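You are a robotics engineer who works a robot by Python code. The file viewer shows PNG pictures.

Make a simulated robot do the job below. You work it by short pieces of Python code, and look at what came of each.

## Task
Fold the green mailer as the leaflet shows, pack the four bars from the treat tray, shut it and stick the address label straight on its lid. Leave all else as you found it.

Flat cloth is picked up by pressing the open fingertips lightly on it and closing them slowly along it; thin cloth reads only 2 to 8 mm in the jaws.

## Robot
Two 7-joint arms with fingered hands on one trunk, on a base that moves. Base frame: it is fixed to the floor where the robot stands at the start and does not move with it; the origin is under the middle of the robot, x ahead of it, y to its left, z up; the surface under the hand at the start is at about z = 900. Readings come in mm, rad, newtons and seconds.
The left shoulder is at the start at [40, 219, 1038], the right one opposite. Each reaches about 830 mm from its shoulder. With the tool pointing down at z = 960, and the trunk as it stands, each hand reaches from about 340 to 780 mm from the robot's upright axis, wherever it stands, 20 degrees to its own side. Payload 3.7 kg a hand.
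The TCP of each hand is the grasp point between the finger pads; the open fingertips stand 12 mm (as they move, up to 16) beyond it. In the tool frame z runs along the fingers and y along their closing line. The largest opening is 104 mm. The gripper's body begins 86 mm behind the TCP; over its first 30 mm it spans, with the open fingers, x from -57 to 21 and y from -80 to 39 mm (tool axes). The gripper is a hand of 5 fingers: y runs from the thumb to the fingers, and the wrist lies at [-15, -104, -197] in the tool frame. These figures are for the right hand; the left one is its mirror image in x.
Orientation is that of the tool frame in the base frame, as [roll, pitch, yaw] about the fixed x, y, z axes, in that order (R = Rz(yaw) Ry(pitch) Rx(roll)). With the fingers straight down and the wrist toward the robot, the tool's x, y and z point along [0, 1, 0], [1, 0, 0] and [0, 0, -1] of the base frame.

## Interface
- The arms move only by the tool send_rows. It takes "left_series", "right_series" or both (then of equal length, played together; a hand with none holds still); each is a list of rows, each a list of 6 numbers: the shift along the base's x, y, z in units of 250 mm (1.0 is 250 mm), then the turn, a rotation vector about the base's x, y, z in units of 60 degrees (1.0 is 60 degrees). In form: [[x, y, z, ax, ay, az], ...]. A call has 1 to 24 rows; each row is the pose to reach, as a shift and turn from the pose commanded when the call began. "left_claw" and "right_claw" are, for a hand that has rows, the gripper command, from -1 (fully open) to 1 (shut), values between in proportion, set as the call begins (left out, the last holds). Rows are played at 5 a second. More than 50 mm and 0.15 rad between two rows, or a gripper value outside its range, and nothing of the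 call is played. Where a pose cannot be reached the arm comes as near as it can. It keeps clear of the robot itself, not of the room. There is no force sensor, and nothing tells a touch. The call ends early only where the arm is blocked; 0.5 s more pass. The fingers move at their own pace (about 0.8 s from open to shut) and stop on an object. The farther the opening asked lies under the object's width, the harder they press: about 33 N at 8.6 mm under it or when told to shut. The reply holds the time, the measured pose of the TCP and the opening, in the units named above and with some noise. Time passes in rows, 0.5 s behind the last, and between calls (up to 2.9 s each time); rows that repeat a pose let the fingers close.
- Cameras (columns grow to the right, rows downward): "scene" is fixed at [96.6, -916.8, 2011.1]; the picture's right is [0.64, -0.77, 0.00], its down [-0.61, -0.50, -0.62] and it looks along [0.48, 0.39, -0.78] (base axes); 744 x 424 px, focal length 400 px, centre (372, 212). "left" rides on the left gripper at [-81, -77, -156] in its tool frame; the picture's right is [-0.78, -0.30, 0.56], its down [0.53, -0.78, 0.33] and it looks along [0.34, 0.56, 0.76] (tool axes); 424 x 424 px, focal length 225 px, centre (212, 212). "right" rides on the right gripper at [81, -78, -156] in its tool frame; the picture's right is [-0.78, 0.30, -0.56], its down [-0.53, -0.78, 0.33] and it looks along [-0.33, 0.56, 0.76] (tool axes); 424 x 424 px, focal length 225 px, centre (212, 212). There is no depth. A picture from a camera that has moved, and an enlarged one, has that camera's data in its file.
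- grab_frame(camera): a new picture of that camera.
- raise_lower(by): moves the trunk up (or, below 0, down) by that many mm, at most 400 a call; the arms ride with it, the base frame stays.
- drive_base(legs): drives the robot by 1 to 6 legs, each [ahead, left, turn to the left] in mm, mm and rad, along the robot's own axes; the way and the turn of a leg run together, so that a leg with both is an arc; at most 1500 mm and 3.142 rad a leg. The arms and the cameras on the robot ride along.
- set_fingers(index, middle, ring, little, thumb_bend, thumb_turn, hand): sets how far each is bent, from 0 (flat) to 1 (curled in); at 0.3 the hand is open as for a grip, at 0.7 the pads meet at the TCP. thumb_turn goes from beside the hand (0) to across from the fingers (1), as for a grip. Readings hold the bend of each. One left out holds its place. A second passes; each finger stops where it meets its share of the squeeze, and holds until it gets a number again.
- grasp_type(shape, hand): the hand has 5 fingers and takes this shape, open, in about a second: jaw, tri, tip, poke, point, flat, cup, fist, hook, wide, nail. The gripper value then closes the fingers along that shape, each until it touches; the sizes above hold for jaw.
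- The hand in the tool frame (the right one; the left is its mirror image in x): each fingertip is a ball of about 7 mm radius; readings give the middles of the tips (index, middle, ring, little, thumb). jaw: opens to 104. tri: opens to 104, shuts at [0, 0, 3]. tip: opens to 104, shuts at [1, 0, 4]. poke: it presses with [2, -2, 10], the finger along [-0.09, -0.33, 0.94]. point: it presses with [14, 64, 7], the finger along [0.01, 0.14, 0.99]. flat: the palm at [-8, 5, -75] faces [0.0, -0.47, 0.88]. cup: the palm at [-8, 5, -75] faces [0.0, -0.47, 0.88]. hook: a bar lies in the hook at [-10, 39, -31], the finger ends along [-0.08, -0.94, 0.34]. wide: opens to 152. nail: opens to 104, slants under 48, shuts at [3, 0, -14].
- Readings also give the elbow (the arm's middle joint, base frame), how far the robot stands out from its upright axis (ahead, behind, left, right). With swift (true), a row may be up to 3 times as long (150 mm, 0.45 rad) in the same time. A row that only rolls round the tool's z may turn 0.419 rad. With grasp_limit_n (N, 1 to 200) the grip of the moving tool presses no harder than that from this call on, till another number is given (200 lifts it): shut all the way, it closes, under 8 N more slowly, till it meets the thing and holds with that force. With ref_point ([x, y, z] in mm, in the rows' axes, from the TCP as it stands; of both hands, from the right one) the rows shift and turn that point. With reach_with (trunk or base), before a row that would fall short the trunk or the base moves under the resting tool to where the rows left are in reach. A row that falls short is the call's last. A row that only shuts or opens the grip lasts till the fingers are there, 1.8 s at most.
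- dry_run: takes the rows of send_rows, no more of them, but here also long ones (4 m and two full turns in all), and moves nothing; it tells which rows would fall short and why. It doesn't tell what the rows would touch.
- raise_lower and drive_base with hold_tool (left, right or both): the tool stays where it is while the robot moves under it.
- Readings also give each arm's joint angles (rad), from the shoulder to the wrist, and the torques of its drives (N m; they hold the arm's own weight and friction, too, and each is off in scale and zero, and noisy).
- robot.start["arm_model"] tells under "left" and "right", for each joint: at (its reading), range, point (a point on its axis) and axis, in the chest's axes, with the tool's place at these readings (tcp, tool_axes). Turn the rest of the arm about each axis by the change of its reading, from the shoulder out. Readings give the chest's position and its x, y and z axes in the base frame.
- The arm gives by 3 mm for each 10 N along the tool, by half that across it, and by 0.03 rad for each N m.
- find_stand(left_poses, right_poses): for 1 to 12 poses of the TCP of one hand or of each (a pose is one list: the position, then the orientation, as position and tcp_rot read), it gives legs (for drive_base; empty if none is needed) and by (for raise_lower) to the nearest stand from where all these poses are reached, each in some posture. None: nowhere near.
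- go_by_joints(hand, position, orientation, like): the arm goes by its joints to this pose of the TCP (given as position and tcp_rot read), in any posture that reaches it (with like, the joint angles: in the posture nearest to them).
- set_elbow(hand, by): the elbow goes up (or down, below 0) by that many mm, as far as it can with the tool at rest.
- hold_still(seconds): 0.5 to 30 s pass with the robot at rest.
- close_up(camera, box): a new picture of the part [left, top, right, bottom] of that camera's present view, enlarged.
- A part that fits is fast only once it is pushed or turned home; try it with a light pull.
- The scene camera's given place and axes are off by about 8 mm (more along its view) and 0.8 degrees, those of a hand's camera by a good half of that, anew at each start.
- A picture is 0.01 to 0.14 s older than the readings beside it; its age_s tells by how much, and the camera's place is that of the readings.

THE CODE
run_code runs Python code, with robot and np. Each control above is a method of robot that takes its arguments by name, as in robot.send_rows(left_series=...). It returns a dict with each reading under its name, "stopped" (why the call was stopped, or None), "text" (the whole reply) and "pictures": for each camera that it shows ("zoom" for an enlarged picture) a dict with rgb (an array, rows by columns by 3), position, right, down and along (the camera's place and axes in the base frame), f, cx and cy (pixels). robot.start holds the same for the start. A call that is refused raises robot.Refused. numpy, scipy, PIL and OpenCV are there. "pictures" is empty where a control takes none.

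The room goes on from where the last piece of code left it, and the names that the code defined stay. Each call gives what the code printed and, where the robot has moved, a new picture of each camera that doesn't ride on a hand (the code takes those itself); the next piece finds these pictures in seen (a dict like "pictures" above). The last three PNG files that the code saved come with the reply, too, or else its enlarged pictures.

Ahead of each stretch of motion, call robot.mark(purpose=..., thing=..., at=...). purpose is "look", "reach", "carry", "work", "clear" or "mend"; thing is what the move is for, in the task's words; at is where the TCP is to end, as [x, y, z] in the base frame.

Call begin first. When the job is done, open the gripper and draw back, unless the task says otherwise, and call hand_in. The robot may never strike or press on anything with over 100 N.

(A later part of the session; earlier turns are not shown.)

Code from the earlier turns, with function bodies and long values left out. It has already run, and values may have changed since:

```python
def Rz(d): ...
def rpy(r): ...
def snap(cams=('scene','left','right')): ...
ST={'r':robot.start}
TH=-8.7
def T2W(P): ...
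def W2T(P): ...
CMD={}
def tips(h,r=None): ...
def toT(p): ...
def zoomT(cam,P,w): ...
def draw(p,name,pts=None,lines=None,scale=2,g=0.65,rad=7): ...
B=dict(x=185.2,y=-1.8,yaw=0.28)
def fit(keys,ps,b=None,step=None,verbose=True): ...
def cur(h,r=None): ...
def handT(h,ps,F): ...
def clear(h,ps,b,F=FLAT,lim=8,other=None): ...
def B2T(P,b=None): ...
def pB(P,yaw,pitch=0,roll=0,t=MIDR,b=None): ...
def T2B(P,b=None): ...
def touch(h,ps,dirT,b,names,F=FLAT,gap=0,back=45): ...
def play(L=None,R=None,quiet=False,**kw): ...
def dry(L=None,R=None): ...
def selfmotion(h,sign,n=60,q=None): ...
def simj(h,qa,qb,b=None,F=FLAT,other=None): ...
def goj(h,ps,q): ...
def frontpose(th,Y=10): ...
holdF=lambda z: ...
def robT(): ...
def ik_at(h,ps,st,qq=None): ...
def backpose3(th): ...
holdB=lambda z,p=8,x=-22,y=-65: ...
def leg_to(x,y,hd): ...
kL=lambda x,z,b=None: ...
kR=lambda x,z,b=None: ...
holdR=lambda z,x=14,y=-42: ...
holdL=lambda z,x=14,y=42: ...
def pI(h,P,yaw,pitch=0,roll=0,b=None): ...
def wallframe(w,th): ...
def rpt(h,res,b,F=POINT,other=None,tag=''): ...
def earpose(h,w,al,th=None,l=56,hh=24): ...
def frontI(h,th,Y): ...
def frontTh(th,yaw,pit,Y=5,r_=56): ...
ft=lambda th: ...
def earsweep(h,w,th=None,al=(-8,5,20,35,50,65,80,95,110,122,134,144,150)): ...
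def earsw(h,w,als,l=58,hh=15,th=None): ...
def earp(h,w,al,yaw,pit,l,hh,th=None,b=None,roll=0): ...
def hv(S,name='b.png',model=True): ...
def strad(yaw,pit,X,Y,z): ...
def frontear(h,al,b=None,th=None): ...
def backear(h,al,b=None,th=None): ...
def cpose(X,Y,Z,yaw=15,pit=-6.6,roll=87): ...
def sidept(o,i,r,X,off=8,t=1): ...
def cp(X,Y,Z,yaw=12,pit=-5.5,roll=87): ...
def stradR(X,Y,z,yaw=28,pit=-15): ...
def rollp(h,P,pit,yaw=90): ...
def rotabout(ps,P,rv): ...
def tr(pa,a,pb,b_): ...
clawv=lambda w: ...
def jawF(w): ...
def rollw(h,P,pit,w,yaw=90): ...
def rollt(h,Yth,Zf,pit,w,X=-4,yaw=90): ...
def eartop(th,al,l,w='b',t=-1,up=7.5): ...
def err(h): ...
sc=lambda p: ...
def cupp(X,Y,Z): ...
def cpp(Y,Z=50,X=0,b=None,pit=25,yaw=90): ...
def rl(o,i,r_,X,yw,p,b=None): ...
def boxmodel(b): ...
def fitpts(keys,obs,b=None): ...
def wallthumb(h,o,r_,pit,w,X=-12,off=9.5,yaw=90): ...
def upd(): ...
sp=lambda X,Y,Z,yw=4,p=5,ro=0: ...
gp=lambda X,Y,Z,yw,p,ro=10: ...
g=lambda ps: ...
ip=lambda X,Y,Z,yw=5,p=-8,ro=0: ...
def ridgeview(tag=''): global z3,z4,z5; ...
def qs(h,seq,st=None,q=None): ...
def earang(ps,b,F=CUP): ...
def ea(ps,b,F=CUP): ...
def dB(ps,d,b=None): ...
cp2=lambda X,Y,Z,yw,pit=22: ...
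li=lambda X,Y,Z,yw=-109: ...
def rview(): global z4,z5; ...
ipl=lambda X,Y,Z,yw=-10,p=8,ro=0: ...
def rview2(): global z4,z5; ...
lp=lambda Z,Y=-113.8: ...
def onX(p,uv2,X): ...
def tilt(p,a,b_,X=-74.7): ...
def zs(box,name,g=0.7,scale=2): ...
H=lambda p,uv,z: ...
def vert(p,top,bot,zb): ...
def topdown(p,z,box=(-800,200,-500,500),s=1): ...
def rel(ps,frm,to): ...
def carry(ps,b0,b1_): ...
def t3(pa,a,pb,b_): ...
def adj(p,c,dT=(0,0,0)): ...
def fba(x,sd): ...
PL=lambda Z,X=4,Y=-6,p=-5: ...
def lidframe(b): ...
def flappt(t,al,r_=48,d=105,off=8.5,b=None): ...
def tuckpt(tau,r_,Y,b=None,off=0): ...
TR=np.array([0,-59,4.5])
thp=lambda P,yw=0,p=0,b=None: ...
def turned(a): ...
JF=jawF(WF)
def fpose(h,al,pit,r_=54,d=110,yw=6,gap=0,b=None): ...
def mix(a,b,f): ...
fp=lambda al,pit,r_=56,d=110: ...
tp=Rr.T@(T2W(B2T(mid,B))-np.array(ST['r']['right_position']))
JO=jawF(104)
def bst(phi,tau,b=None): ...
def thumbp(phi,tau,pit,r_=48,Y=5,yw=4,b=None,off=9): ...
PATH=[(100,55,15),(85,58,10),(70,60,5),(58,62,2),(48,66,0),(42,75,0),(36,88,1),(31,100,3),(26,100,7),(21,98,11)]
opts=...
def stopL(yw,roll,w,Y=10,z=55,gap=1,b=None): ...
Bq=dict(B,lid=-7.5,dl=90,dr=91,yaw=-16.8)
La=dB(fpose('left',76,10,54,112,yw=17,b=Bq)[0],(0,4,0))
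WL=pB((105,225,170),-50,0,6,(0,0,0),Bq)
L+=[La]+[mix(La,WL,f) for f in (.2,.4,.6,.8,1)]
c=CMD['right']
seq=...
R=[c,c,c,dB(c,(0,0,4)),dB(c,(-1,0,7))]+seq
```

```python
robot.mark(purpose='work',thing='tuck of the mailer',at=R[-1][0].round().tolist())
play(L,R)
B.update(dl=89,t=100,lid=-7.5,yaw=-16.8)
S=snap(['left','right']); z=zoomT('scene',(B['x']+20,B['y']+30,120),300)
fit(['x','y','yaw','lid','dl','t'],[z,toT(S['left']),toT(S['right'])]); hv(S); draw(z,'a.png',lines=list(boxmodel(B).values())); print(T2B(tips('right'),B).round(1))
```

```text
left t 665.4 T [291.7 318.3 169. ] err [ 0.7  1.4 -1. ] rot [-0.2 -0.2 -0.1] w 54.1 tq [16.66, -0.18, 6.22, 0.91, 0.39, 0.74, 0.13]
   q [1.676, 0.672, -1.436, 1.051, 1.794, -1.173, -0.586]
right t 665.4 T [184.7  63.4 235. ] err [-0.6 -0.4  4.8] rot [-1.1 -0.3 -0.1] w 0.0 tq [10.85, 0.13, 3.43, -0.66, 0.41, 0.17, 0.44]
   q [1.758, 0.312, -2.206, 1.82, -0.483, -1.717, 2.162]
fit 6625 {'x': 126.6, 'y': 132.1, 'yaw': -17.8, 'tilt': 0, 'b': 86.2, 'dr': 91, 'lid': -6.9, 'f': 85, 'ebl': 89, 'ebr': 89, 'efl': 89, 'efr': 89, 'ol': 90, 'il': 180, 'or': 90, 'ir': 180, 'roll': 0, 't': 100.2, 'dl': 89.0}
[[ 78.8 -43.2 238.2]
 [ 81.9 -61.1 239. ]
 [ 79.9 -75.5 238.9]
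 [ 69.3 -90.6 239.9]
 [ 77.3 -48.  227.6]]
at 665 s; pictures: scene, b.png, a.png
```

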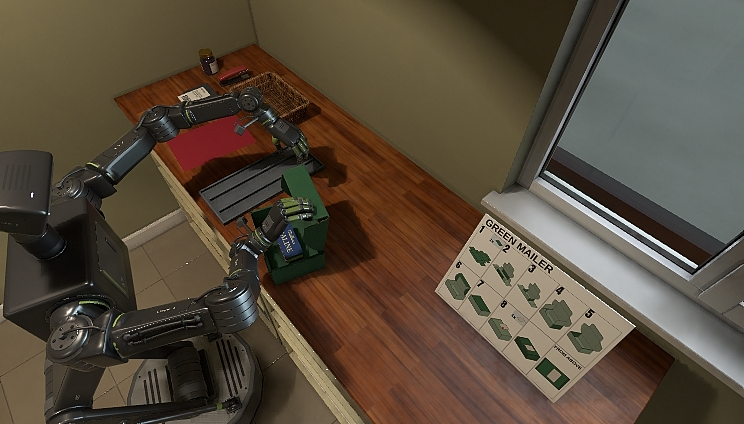

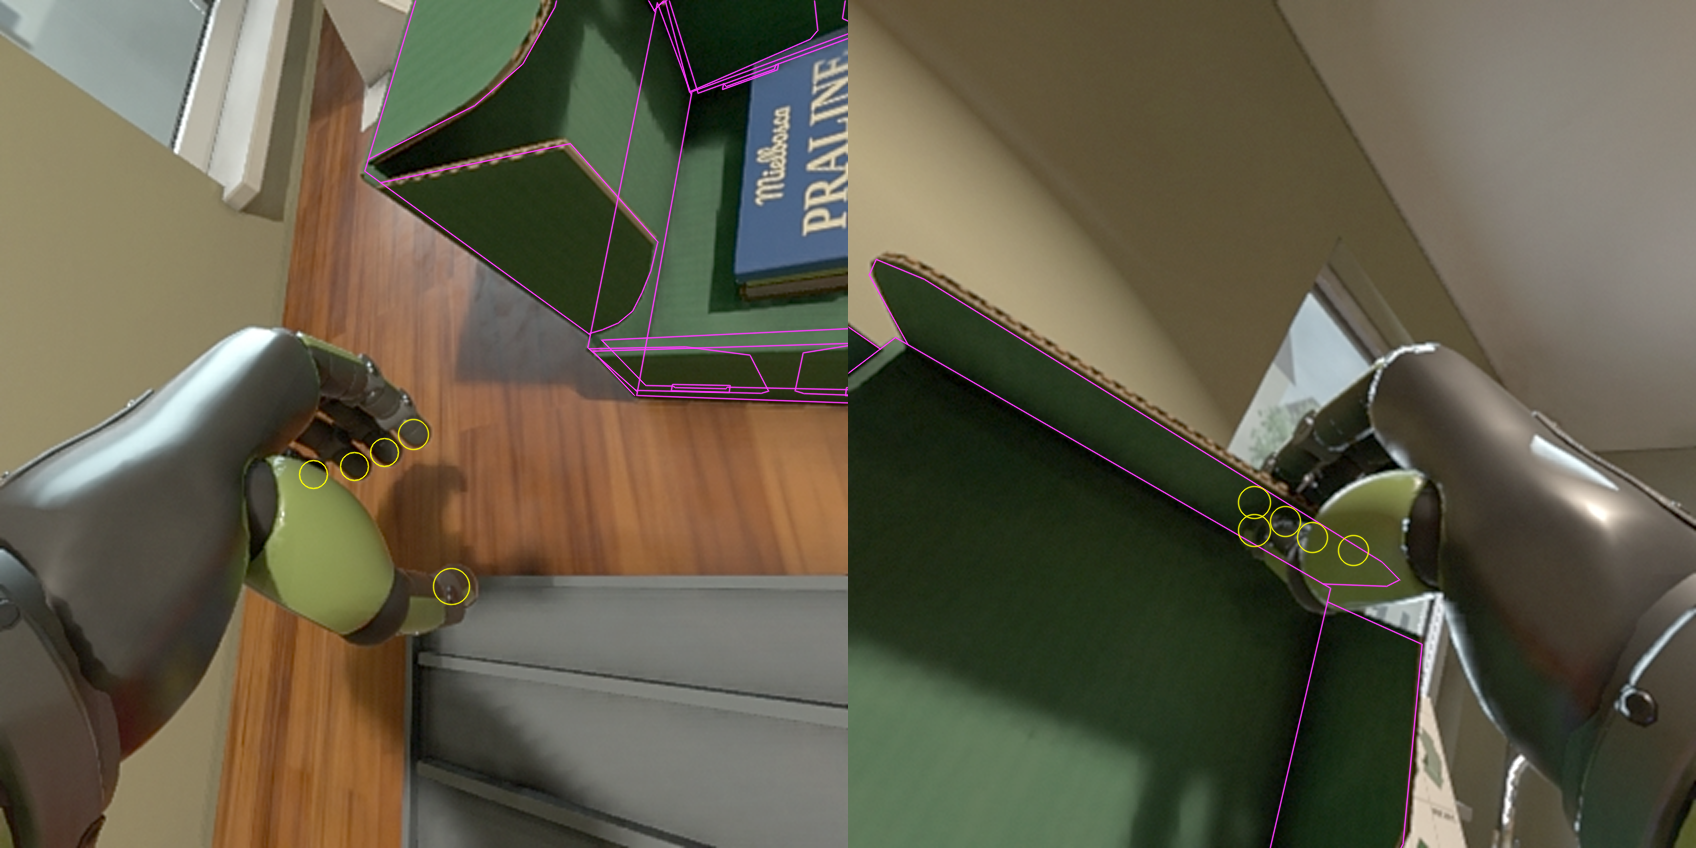

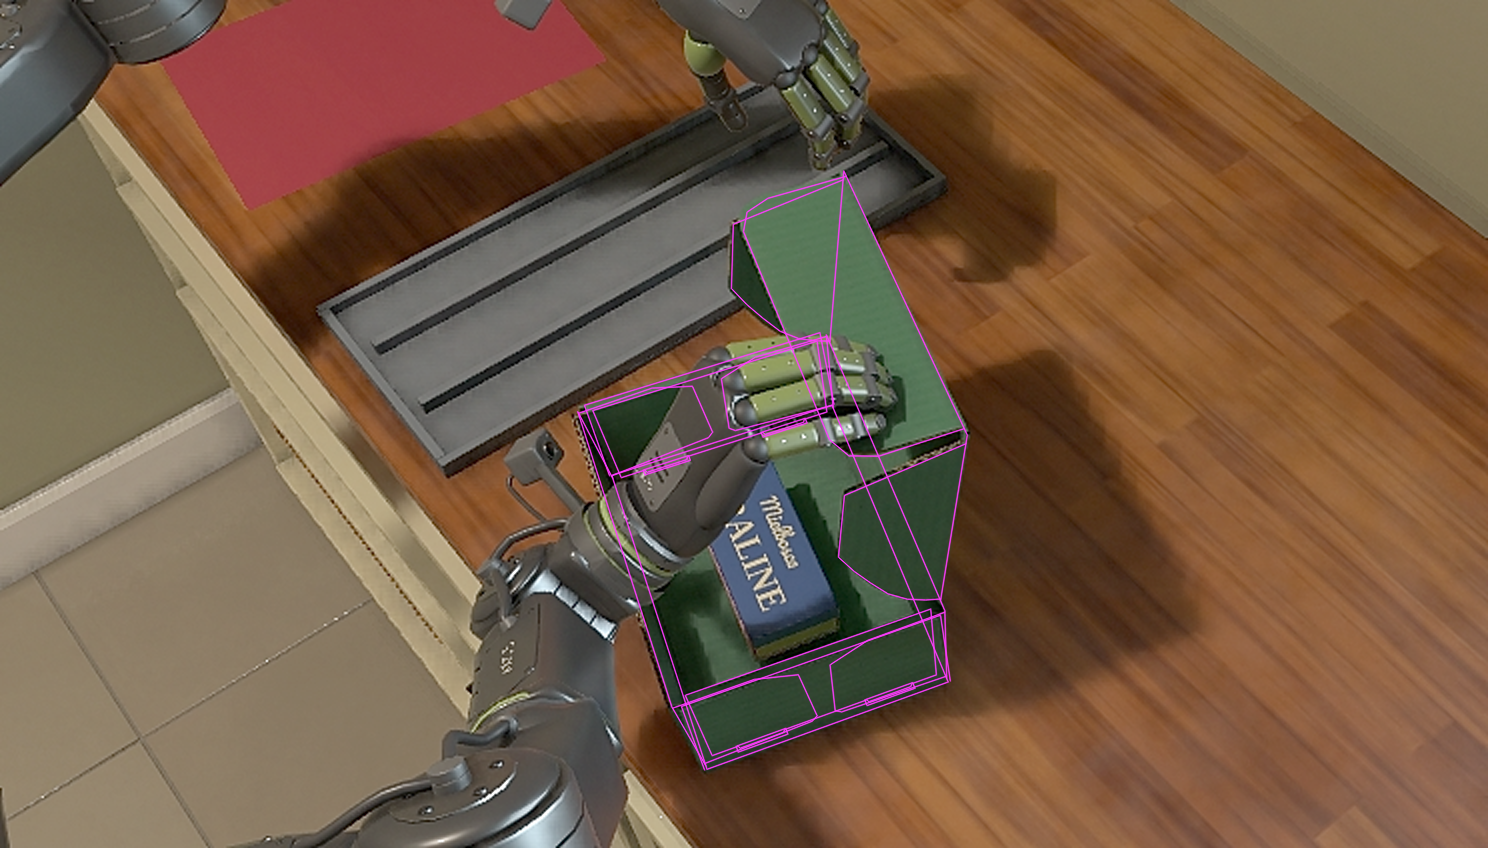

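```python
B['yaw']=-17.6
Br=dict(B,t=52,lid=-5.5)
WP=[(77,(68,-46,241)),(69,(57,-43,254)),(61,(52,-39,268)),(53,(53,-33,283)),(45,(60,-26,298)),(37,(73,-18,313)),(29,(93,-9,324)),(21,(114,0,324)),(15,(131,7,312))]
R=[pB(P,4,pit,0,(0,0,0)) for pit,P in WP]
for ps in R: print(T2B(W2T(ps[0]+ps[1]@TR),B).round(),[clear('right',ps,dict(Br,t=t_),JO,lim=12,other=(CMD['left'],JF)) for t_ in (47,57)])
print(tuckpt(52,71.5,0,Br),tuckpt(52,48,0,Br,9)); dry(None,R)
```

```text
[ 59. -47. 182.] [{'t': ('index', -2.5)}, {'t': ('index', 4.4)}]
[ 40. -44. 197.] [{'t': ('index', 10.6)}, {}]
[ 27. -41. 214.] [{}, {}]
[ 21. -35. 233.] [{}, {}]
[ 22. -29. 253.] [{}, {}]
[ 29. -21. 274.] [{}, {}]
[ 44. -12. 291.] [{}, {'t': ('thumb', 11.2)}]
[ 61.  -4. 299.] [{'t': ('thumb', 5.6)}, {}]
[ 75.   3. 292.] [{'t': ('thumb', 2.7)}, {}]
[ 60.62   0.   284.45] [ 83.17   0.   273.28]
every row is in reach
at 665 s; pictures: scene
```

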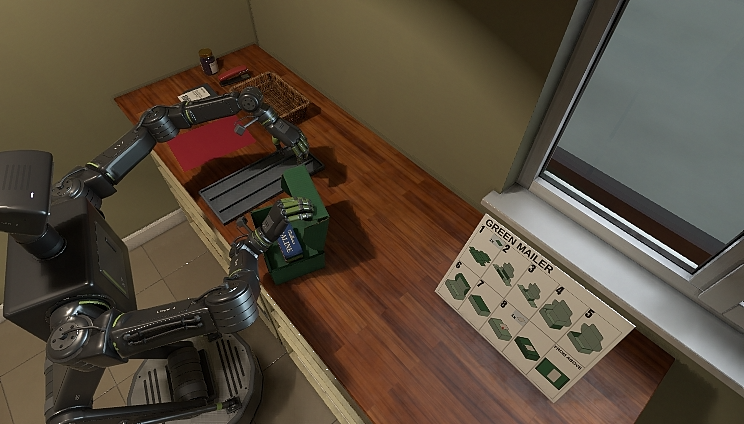

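```python
WP[-2]=(21,(113,0,328)); WP[-1]=(15,(134,7,316))
R=[pB(P,4,pit,0,(0,0,0)) for pit,P in [(80,(74,-47,237))]+WP]
robot.mark(purpose='reach',thing='outside of the tuck, to shut the lid',at=R[-1][0].round().tolist())
play(None,R,right_claw=-1)
B.update(t=52,lid=-5)
S=snap(['left','right']); z=zoomT('scene',(B['x']+20,B['y']+30,120),300)
fit(['x','y','yaw','lid','dl','t'],[z,toT(S['left']),toT(S['right'])]); hv(S); draw(z,'a.png',lines=list(boxmodel(B).values())); print(T2B(tips('right'),B).round(1))
```

```text
right t 668.6 T [256.1  97.1 316.1] err [-0.4 -1.1  0.1] rot [-0.2  0.2  0.2] w 96.4 tq [17.99, 1.97, 4.92, -1.12, -0.86, 0.52, 0.09]
   q [1.979, 0.086, -1.578, 0.997, 1.176, -1.25, 0.956]
fit 3865 {'x': 125.9, 'y': 131.0, 'yaw': -17.9, 'tilt': 0, 'b': 86.2, 'dr': 91, 'lid': -0.6, 'f': 85, 'ebl': 89, 'ebr': 89, 'efl': 89, 'efr': 89, 'ol': 90, 'il': 180, 'or': 90, 'ir': 180, 'roll': 0, 't': 51.3, 'dl': 90.6}
[[190.5  17.7 327.6]
 [193.    0.3 327.4]
 [194.1 -14.2 331.2]
 [185.2 -30.5 347.5]
 [ 77.6   3.1 298.7]]
at 671 s; pictures: scene, b.png, a.png
```

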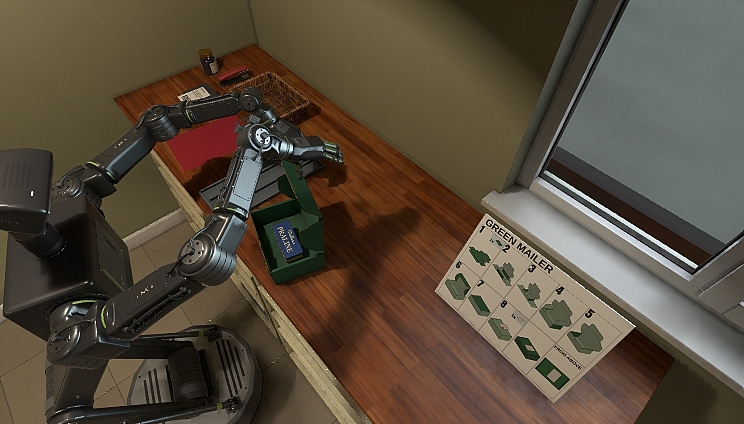

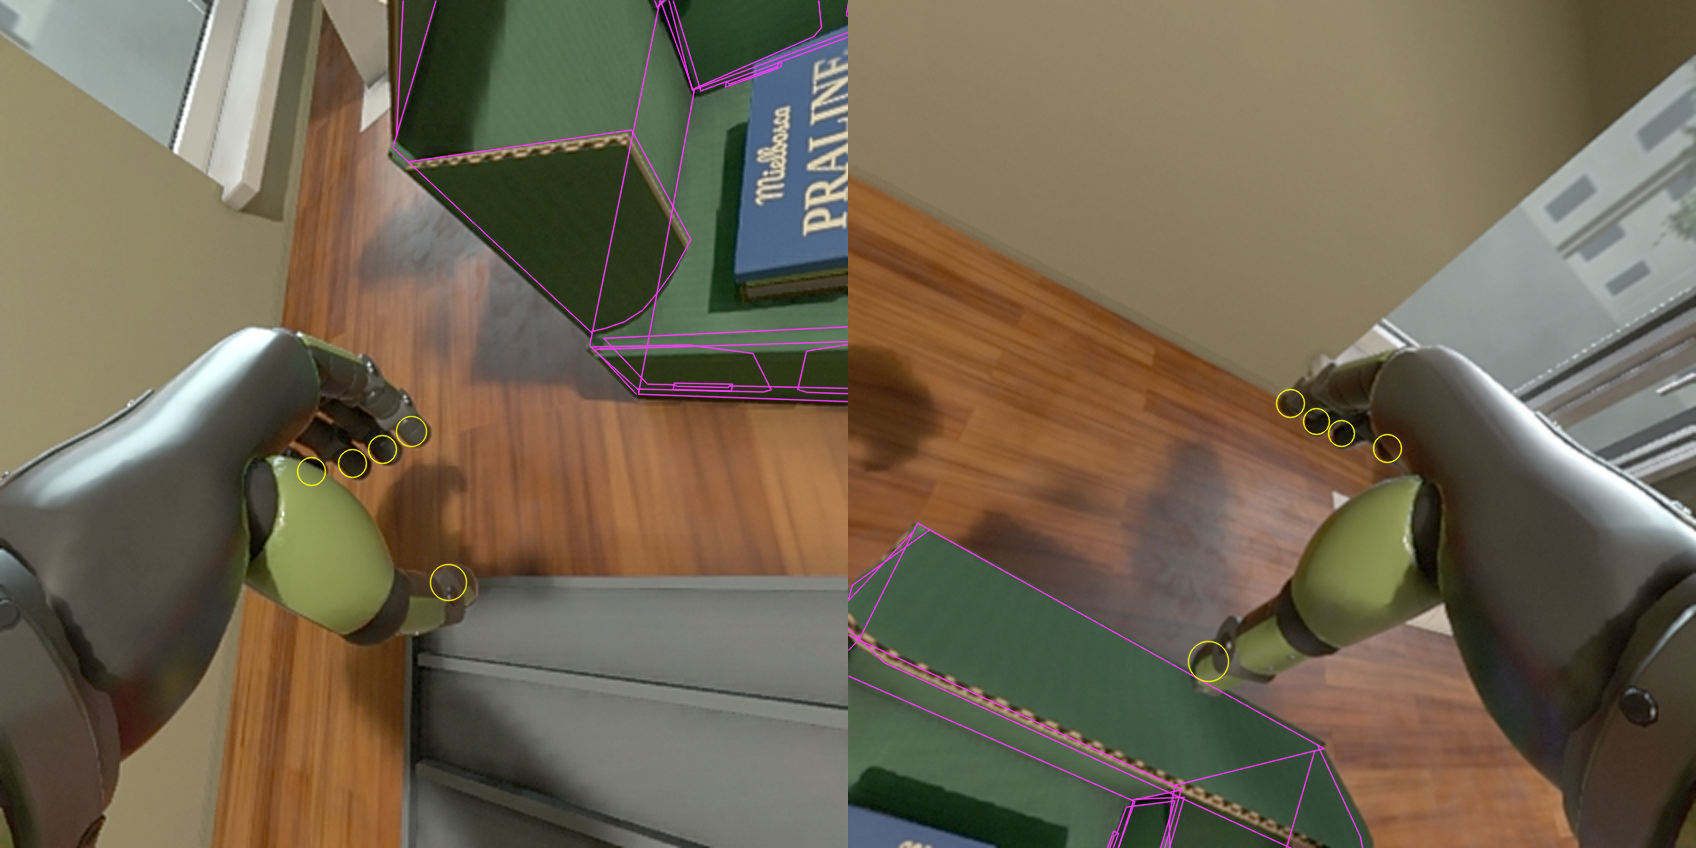

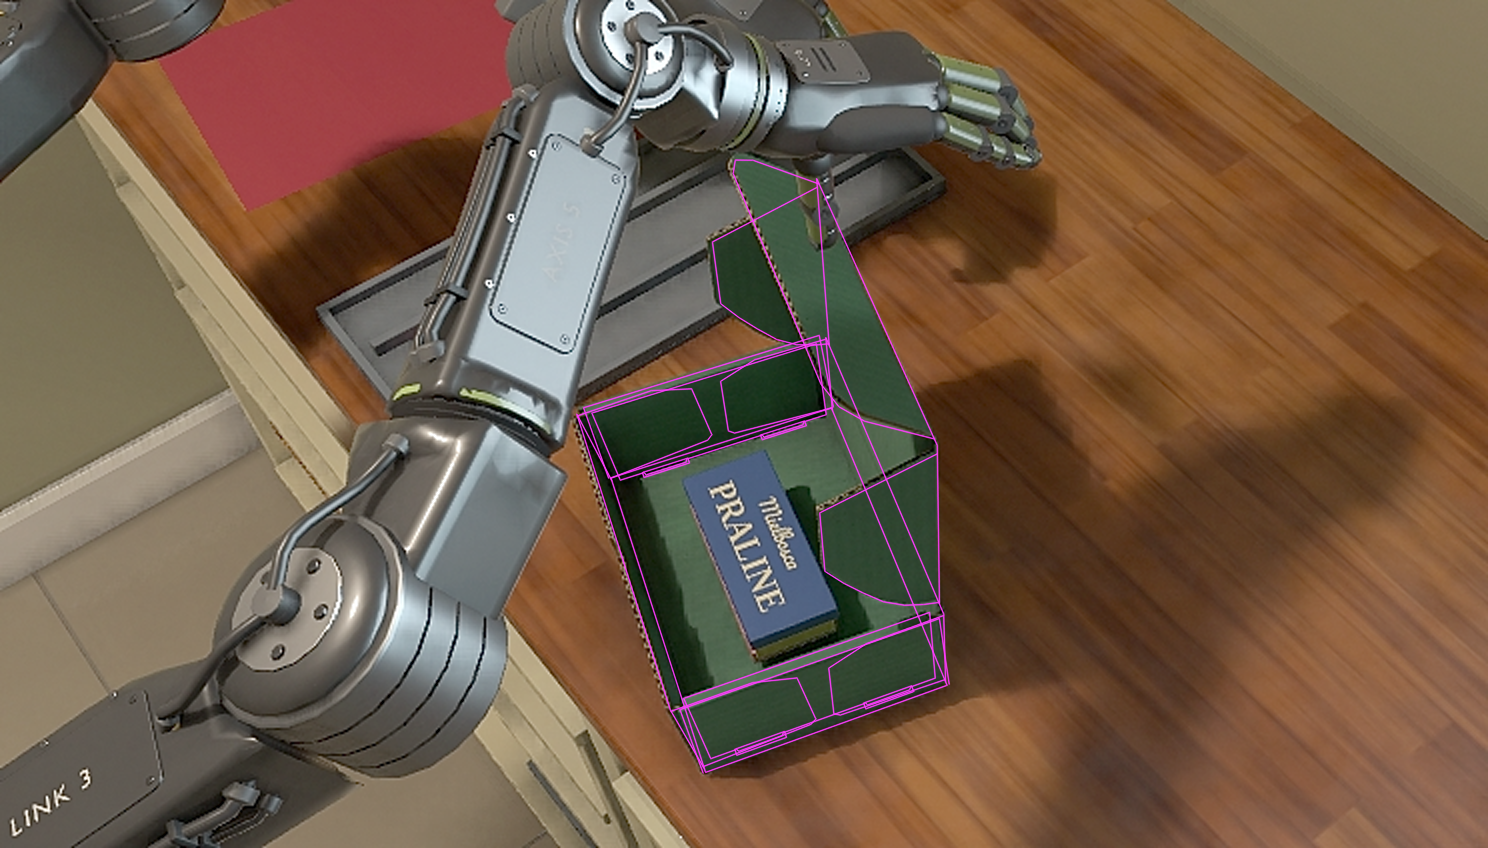

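```python
P1=[(94,51,13),(84,53,10),(74,55,7),(65,57,4),(56,59,2),(48,63,0)]
R=[thumbp(phi,tau,pit,r_=49) for phi,tau,pit in P1]
SL,wh,s,FL=stopL(-86,10,80,10,60)
print(wh,T2B(W2T(SL[0]),B).round(),T2B(W2T((FL*[-1,1,1])@SL[1].T+SL[0]),B).round().tolist())
c=CMD['left']; SLp=dB(SL,(12,3,4))
Ls=[(0.17,(128,205,155)),(0.34,(142,175,138)),(0.51,(146,142,120)),(0.68,(143,110,102)),(0.85,(132,82,85))]
L=[(T2W(B2T(P,B)),mix(c,SL,f)[1]) for f,P in Ls]+[SLp]
for l,r_,(phi,tau,pit) in zip(L,R,P1): print(phi,clear('left',l,bst(phi+8,tau),FL,lim=12,other=(r_,JO)))
dry(L,R)
```

```text
lid:thumb [102.  56.  66.] [[100.0, 10.0, 60.0], [117.0, 10.0, 61.0], [133.0, 11.0, 68.0], [144.0, 13.0, 88.0], [99.0, 104.0, 63.0]]
94 {}
84 {}
74 {}
65 {}
56 {}
48 {'lid': ('cam', 5.5), 'dl': ('cam', 9.8), 't': ('cam', 9.8)}
every row is in reach
at 673 s; pictures: scene
```

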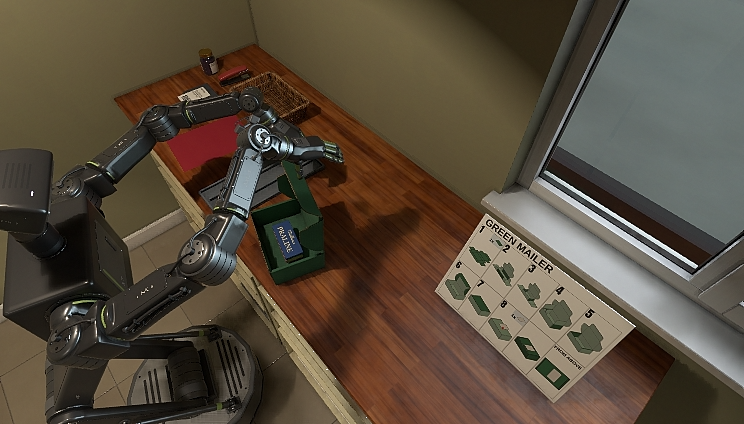

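```python
SL,wh,s,FL=stopL(-86,10,65,28,60); SLp=dB(SL,(12,3,4))
Ls=[(0.17,(128,207,155)),(0.34,(142,180,138)),(0.51,(146,150,120)),(0.68,(143,120,102)),(0.85,(132,93,85))]
L=[(T2W(B2T(P,B)),mix(c,SL,f)[1]) for f,P in Ls]+[SLp]
R=[thumbp(phi,tau,pit,r_=49,Y=5+2*i) for i,(phi,tau,pit) in enumerate(P1)]
for l,r_,(phi,tau,pit) in zip(L,R,P1): print(phi,clear('left',l,bst(phi+8,tau),FL,lim=12,other=(r_,JO)))
robot.mark(purpose='work',thing='lid of the mailer (shut it); left hand backs the box',at=R[-1][0].round().tolist())
play(L,R,left_claw=clawv(65))
B.update(bst(48,63))
S=snap(['left','right']); z=zoomT('scene',(B['x']+20,B['y']+30,100),260)
fit(['x','y','yaw','lid','t'],[z,toT(S['left']),toT(S['right'])]); hv(S); draw(z,'a.png',lines=list(boxmodel(B).values())); print(T2B(tips('right'),B).round(1),T2B(tips('left'),B).round(1))
```

```text
94 {}
84 {}
74 {}
65 {}
56 {}
48 {}
left t 675.1 T [256.5 162.7  70.9] err [ 1.1 -0.2 -0.4] rot [ 0.2 -0.1  0.2] w 63.7 tq [18.18, -0.63, 4.58, 1.75, 0.81, 0.36, 0.13]
   q [1.47, 0.26, -1.316, 0.702, 1.866, -1.237, -1.26]
right t 675.1 T [121.3 150.  194.4] err [-1.1 -2.3 -0.4] rot [ 0.1  0.1 -0.1] w 101.4 tq [14.95, 0.23, 6.08, -1.59, -0.57, 0.32, 0.11]
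   q [1.916, 0.222, -1.637, 1.593, 1.272, -1.438, 1.388]
fit 8848 {'x': 124.0, 'y': 132.5, 'yaw': -17.0, 'tilt': 0, 'b': 86.2, 'dr': 91, 'lid': 39.5, 'f': 85, 'ebl': 89, 'ebr': 89, 'efl': 89, 'efr': 89, 'ol': 90, 'il': 180, 'or': 90, 'ir': 180, 'roll': 0, 't': 71.4, 'dl': 90.6}
[[ 49.8  24.4 190.8]
 [ 51.8   7.  190.2]
 [ 53.4  -7.6 193.8]
 [ 48.7 -23.5 212.1]
 [-68.3  13.4 193.9]] [[114.8  28.8  65.3]
 [131.1  29.6  68.3]
 [146.8  29.9  74.8]
 [159.8  27.9  90.3]
 [115.4 107.3  68.2]]
at 675 s; pictures: scene, b.png, a.png
```

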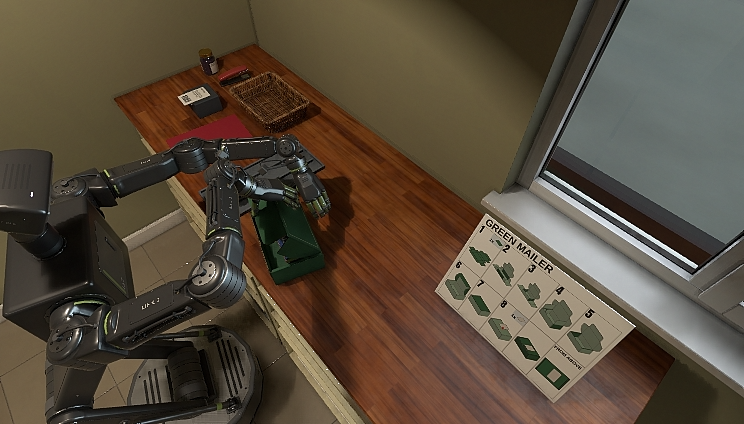

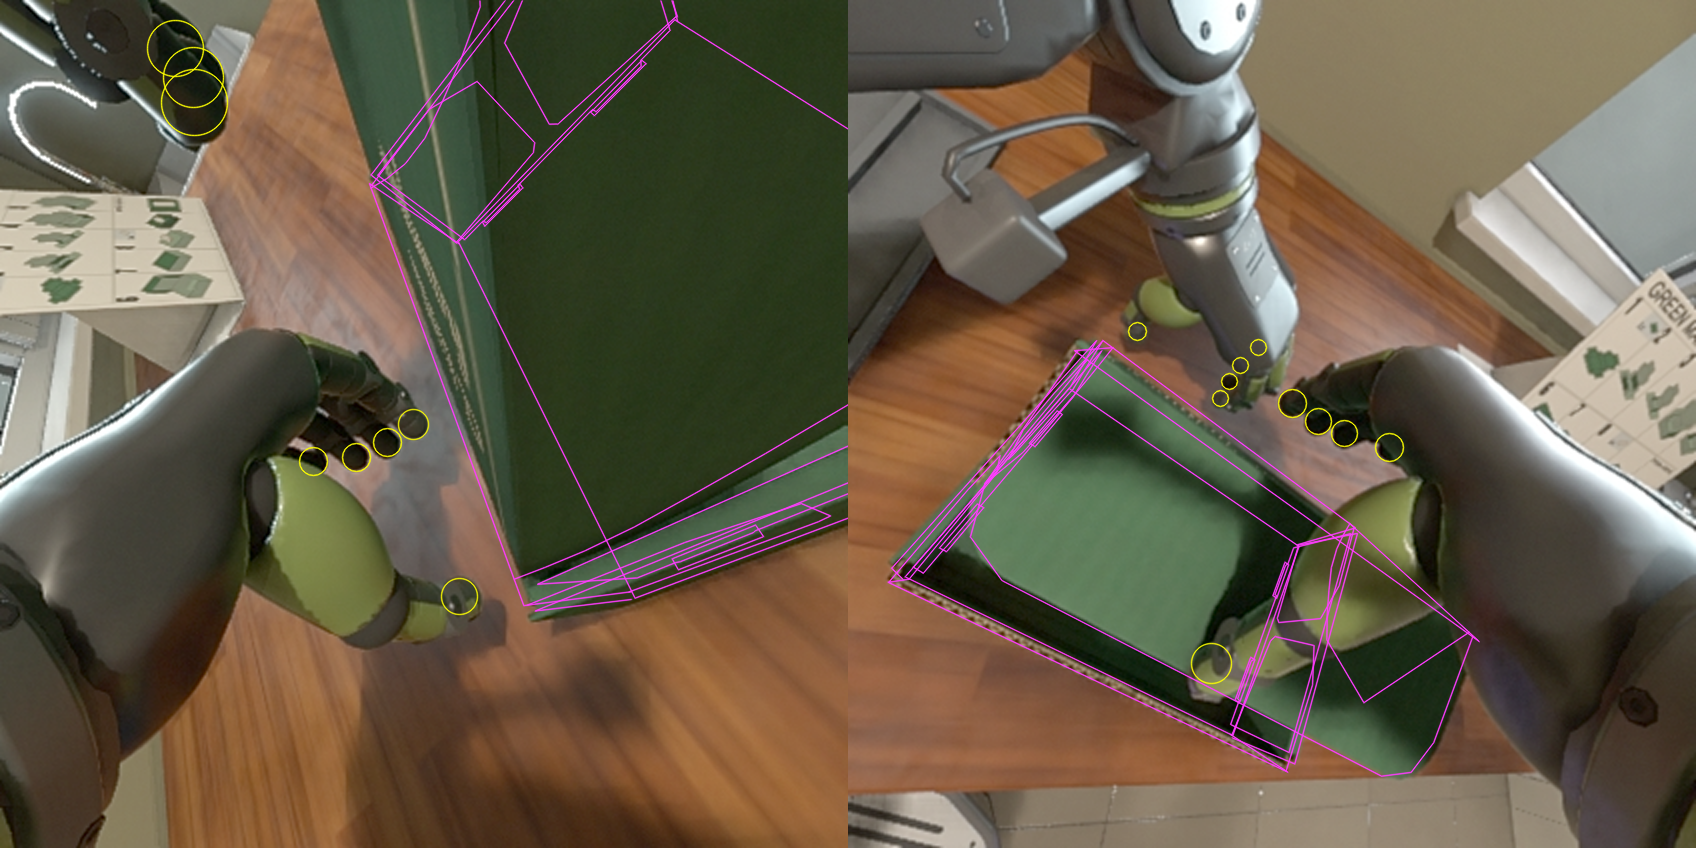

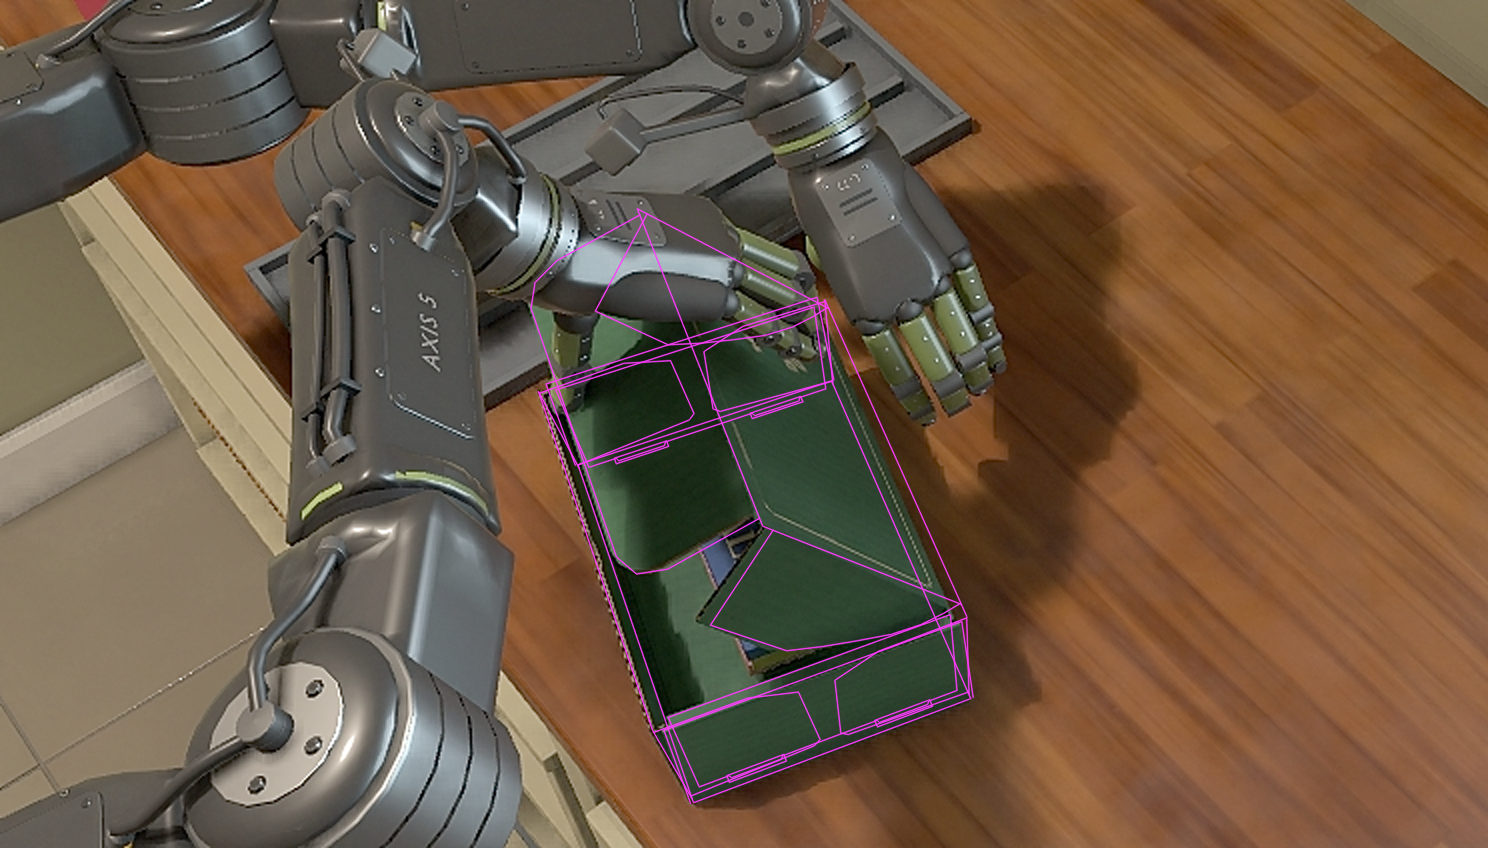

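```python
fit(['x','y','yaw','lid','t','b'],[z,toT(S['left']),toT(S['right'])])
z1=zoomT('scene',B2T((40,-115,90),B),110); z2=zoomT('left',B2T((55,115,82),B),200)
draw(z1,'a.png',scale=2,g=0.5); draw(z2,'b.png',scale=2,g=0.5); hv(S,'c.png')
```

```text
fit 6135 {'x': 128.0, 'y': 131.3, 'yaw': -17.6, 'tilt': 0, 'b': 92.7, 'dr': 91, 'lid': 30.8, 'f': 85, 'ebl': 89, 'ebr': 89, 'efl': 89, 'efr': 89, 'ol': 90, 'il': 180, 'or': 90, 'ir': 180, 'roll': 0, 't': 75.6, 'dl': 90.6}
at 675 s; pictures: a.png, b.png, c.png
```

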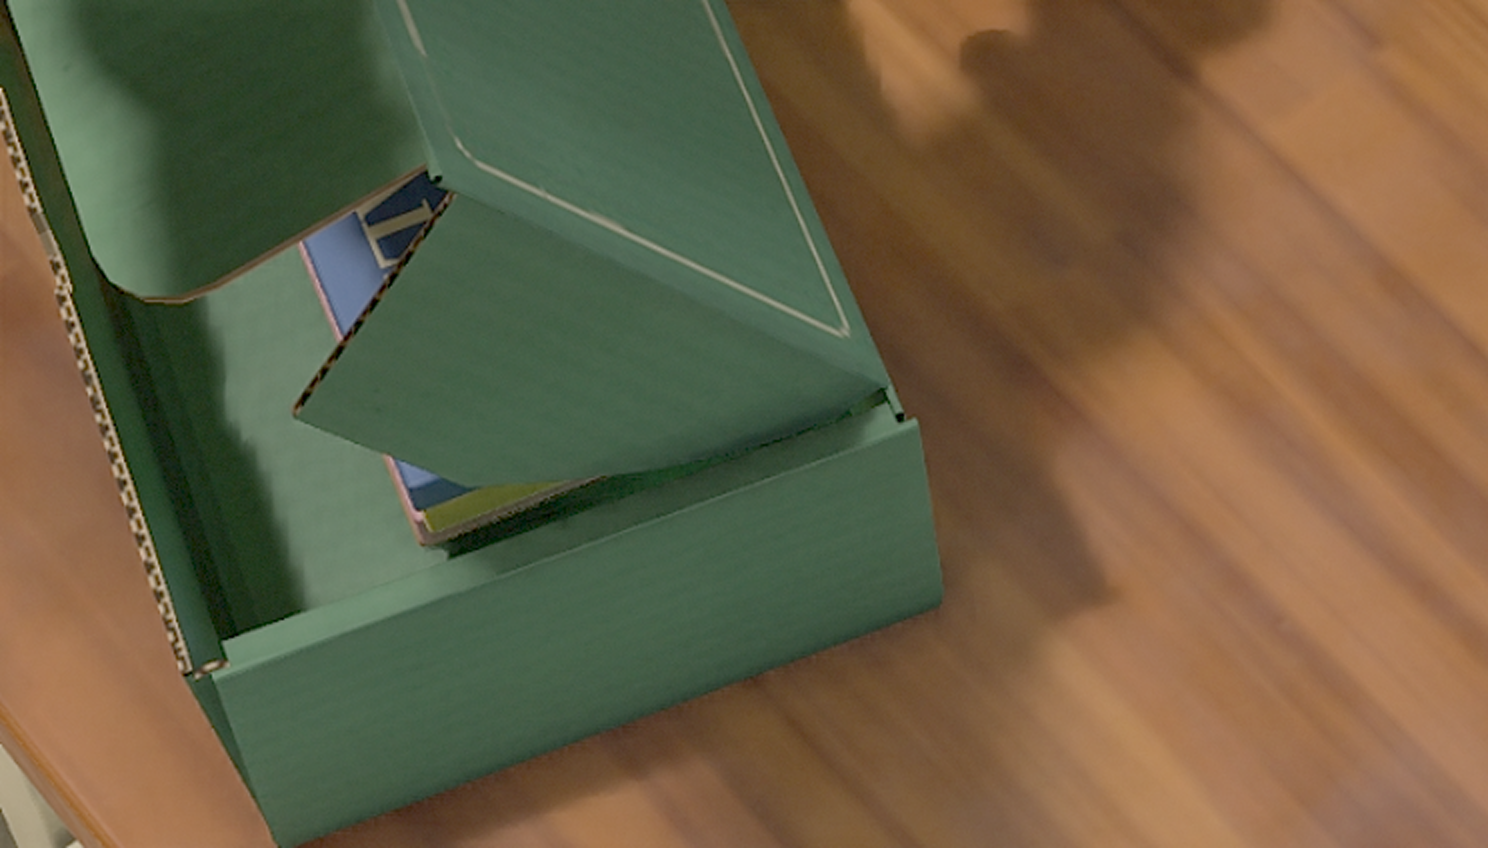

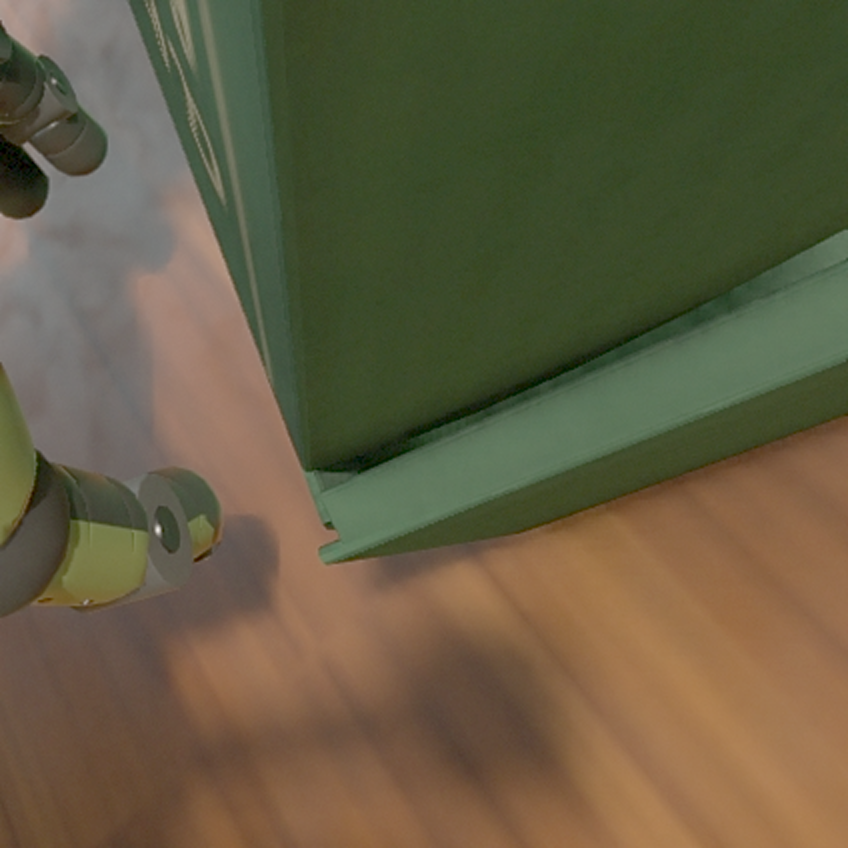

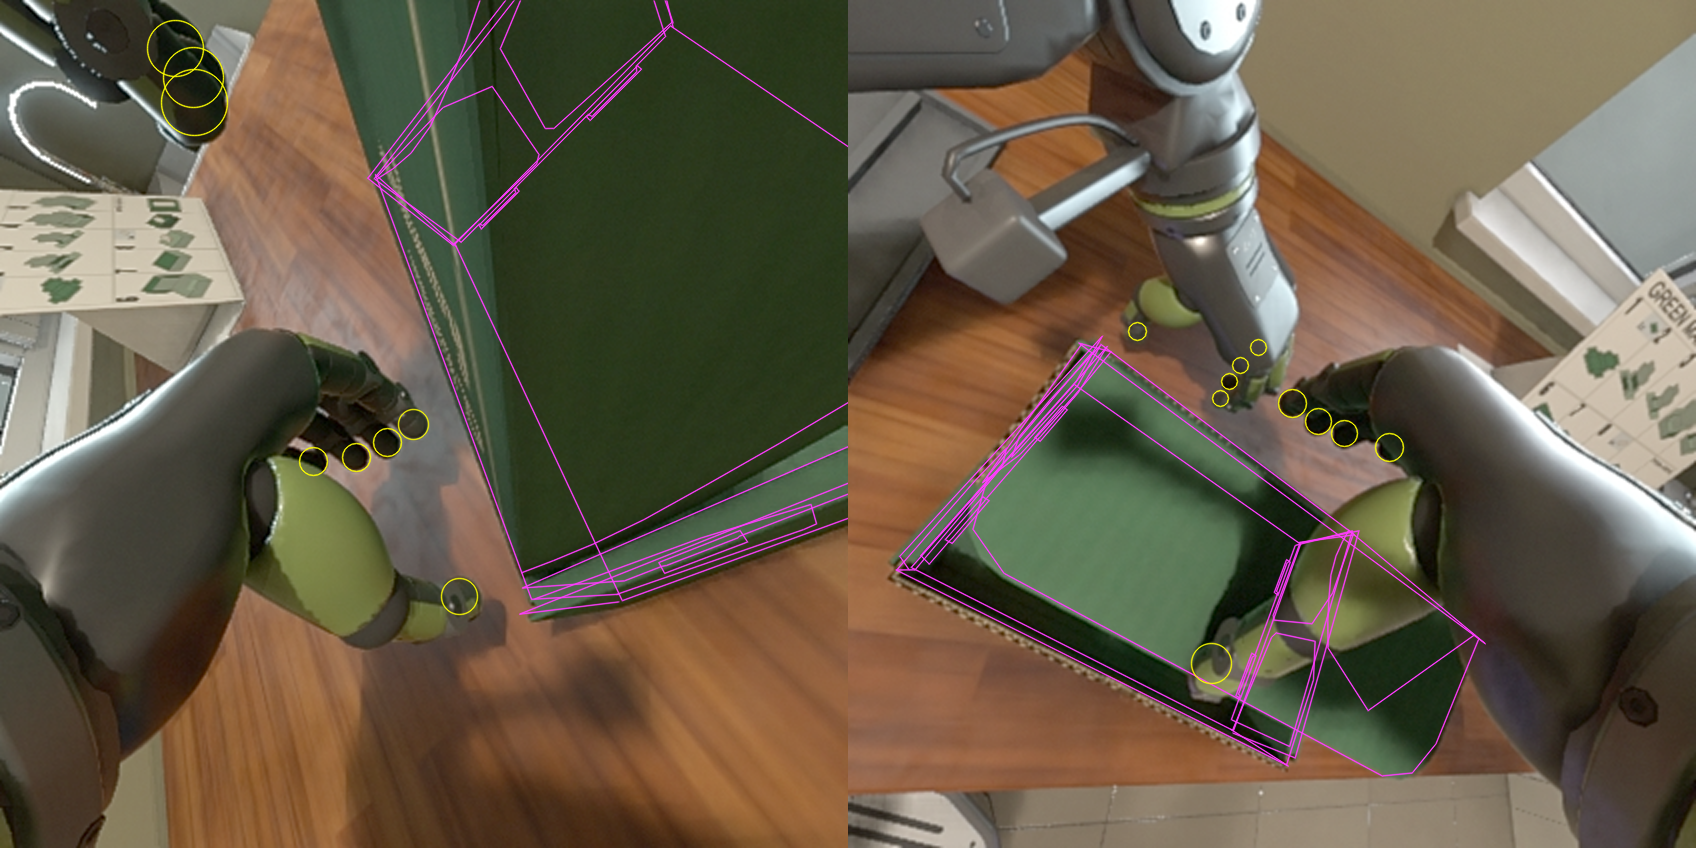

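```python
B.update(x=126.2,y=131.2,yaw=-17.7,b=90,lid=34)
fit(['lid','t','b','f'],[z,toT(S['left']),toT(S['right'])])
from scipy.optimize import brentq
FO=(tips('right')-cur('right')[0])@(Rz(TH).T@rpy(ST['r']['right_tcp_rot']))
print(FO.round(1)); print(JO.round(1))
def corner(phi,tau,r_,Y=14,yw=4,gap=0,b=None):
    bb=bst(phi,tau,b)
    def f(p):
        ps=thumbp(phi,tau,p,r_,Y,yw,b); o,u,n=lidframe(bb)
        C,Rd,tg=handT('right',ps,JO); Cb=T2B(C,bb); m=np.array([('index' in t or 'middle' in t or 'ring' in t) for t in tg])
        return (-(Cb[m]-o)@n-Rd[m]).min()-1.5-gap
    p=brentq(f,-40,30); return thumbp(phi,tau,p,r_,Y,yw,b),p
phi0=180-B['b']-B['lid']; th=T2B(tips('right'),B)[4]; print(phi0,th,tuckpt(B['t'],62,14,B,9))
P2=[(phi0,B['t'],62),(50,74,56),(44,78,53),(38,88,52),(33,99,51),(28,102,48),(22,101,44)]
SL,wh,s,FL=stopL(-86,10,65,28,60,gap=0.5,b=dict(B,b=min(B['b'],89.5)))
print(wh,T2B(W2T((FL*[-1,1,1])@SL[1].T+SL[0]),B).round().tolist())
for phi,tau,r_ in P2:
    ps,p=corner(phi,tau,r_); print(phi,tau,round(p,1),T2B(W2T(ps[0]+ps[1]@JO[1]),B).round(),T2B(W2T(ps[0]+ps[1]@TR),B).round(),clear('right',ps,bst(phi,tau),JO,lim=10,other=(SL,FL)),tuckpt(tau,71.5,0,bst(phi,tau)).round(),qs('right',[ps])[0])
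```

```text
fit 6010 {'x': 126.2, 'y': 131.2, 'yaw': -17.7, 'tilt': 0, 'b': 91.7, 'dr': 91, 'lid': 31.4, 'f': 86.9, 'ebl': 89, 'ebr': 89, 'efl': 89, 'efr': 89, 'ol': 90, 'il': 180, 'or': 90, 'ir': 180, 'roll': 0, 't': 75.9, 'dl': 90.6}
[[  5.4  57.9   3.5]
 [-12.1  58.9   4. ]
 [-26.7  59.8   0.4]
 [-42.3  54.2 -17.9]
 [  0.7 -60.7   0.7]]
[[  5.8  58.    2.5]
 [-11.   59.    4.5]
 [-27.8  59.    0.2]
 [-42.7  57.2 -18.4]
 [  0.2 -59.    1.3]]
56.9 [-70.99  13.16 193.86] [-69.13  14.   197.35]
lid:index [[95.0, 28.0, 60.0], [111.0, 29.0, 62.0], [127.0, 29.0, 69.0], [139.0, 30.0, 88.0], [94.0, 107.0, 63.0]]
56.9 75.9 -22.9 [ 40.  11. 151.] [-69.  14. 197.] {'lid': ('middle', 0.7), 't': ('thumb', 2.6), 'other': ('index', 'palm', 17.5)} [-75.   0. 186.] ([1.84, 0.1, -1.6, 1.17, 1.61, -1.55, 1.05], np.float64(0.0))
50 74 -19.7 [ 34.  11. 144.] [-77.  14. 183.] {'lid': ('middle', 0.7), 't': ('thumb', 2.5), 'other': ('index', 'palm', 22.1)} [-88.   0. 169.] ([1.84, 0.14, -1.61, 1.29, 1.55, -1.51, 1.14], np.float64(0.0))
44 78 -14.5 [ 31.  11. 135.] [-83.  14. 165.] {'lid': ('middle', 0.7), 't': ('thumb', 2.3)} [-94.   0. 147.] ([1.83, 0.18, -1.63, 1.43, 1.45, -1.47, 1.25], np.float64(0.1))
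38 88 -7.5 [ 32.  11. 125.] [-85.  14. 141.] {'lid': ('middle', 0.7), 't': ('thumb', 1.9)} [-91.   0. 120.] ([1.82, 0.21, -1.67, 1.58, 1.31, -1.41, 1.38], np.float64(0.0))
33 99 -2.4 [ 37.  11. 116.] [-82.  14. 121.] {'lid': ('middle', 0.7), 't': ('thumb', 1.4), 'other': ('middle', 'index', 24.0)} [-82.   0.  98.] ([1.81, 0.22, -1.71, 1.65, 1.19, -1.38, 1.47], np.float64(0.1))
28 102 0.9 [ 37.  11. 110.] [-81.  14. 109.] {'lid': ('middle', 0.7), 't': ('thumb', 1.1)} [-79.   0.  83.] ([1.8, 0.22, -1.74, 1.7, 1.11, -1.36, 1.55], np.float64(0.2))
22 101 4.8 [ 34.  11. 106.] [-84.  14.  96.] {'lid': ('middle', 0.7), 't': ('thumb', 1.1)} [-80.   0.  67.] ([1.8, 0.22, -1.78, 1.77, 1.02, -1.36, 1.63], np.float64(0.0))
at 675 s; pictures: none, as the robot has not moved
```

```python
P=tips('right')[4]
z1=zoomT('right',P,120); z2=zoomT('scene',P,80)
M=boxmodel(B)
draw(z1,'a.png',pts=[P],lines=[M['t'],M['f']],scale=2,g=0.5); draw(z2,'b.png',pts=[P],lines=[M['t'],M['f']],scale=2,g=0.5);
```

```text
at 675 s; pictures: a.png, b.png
```

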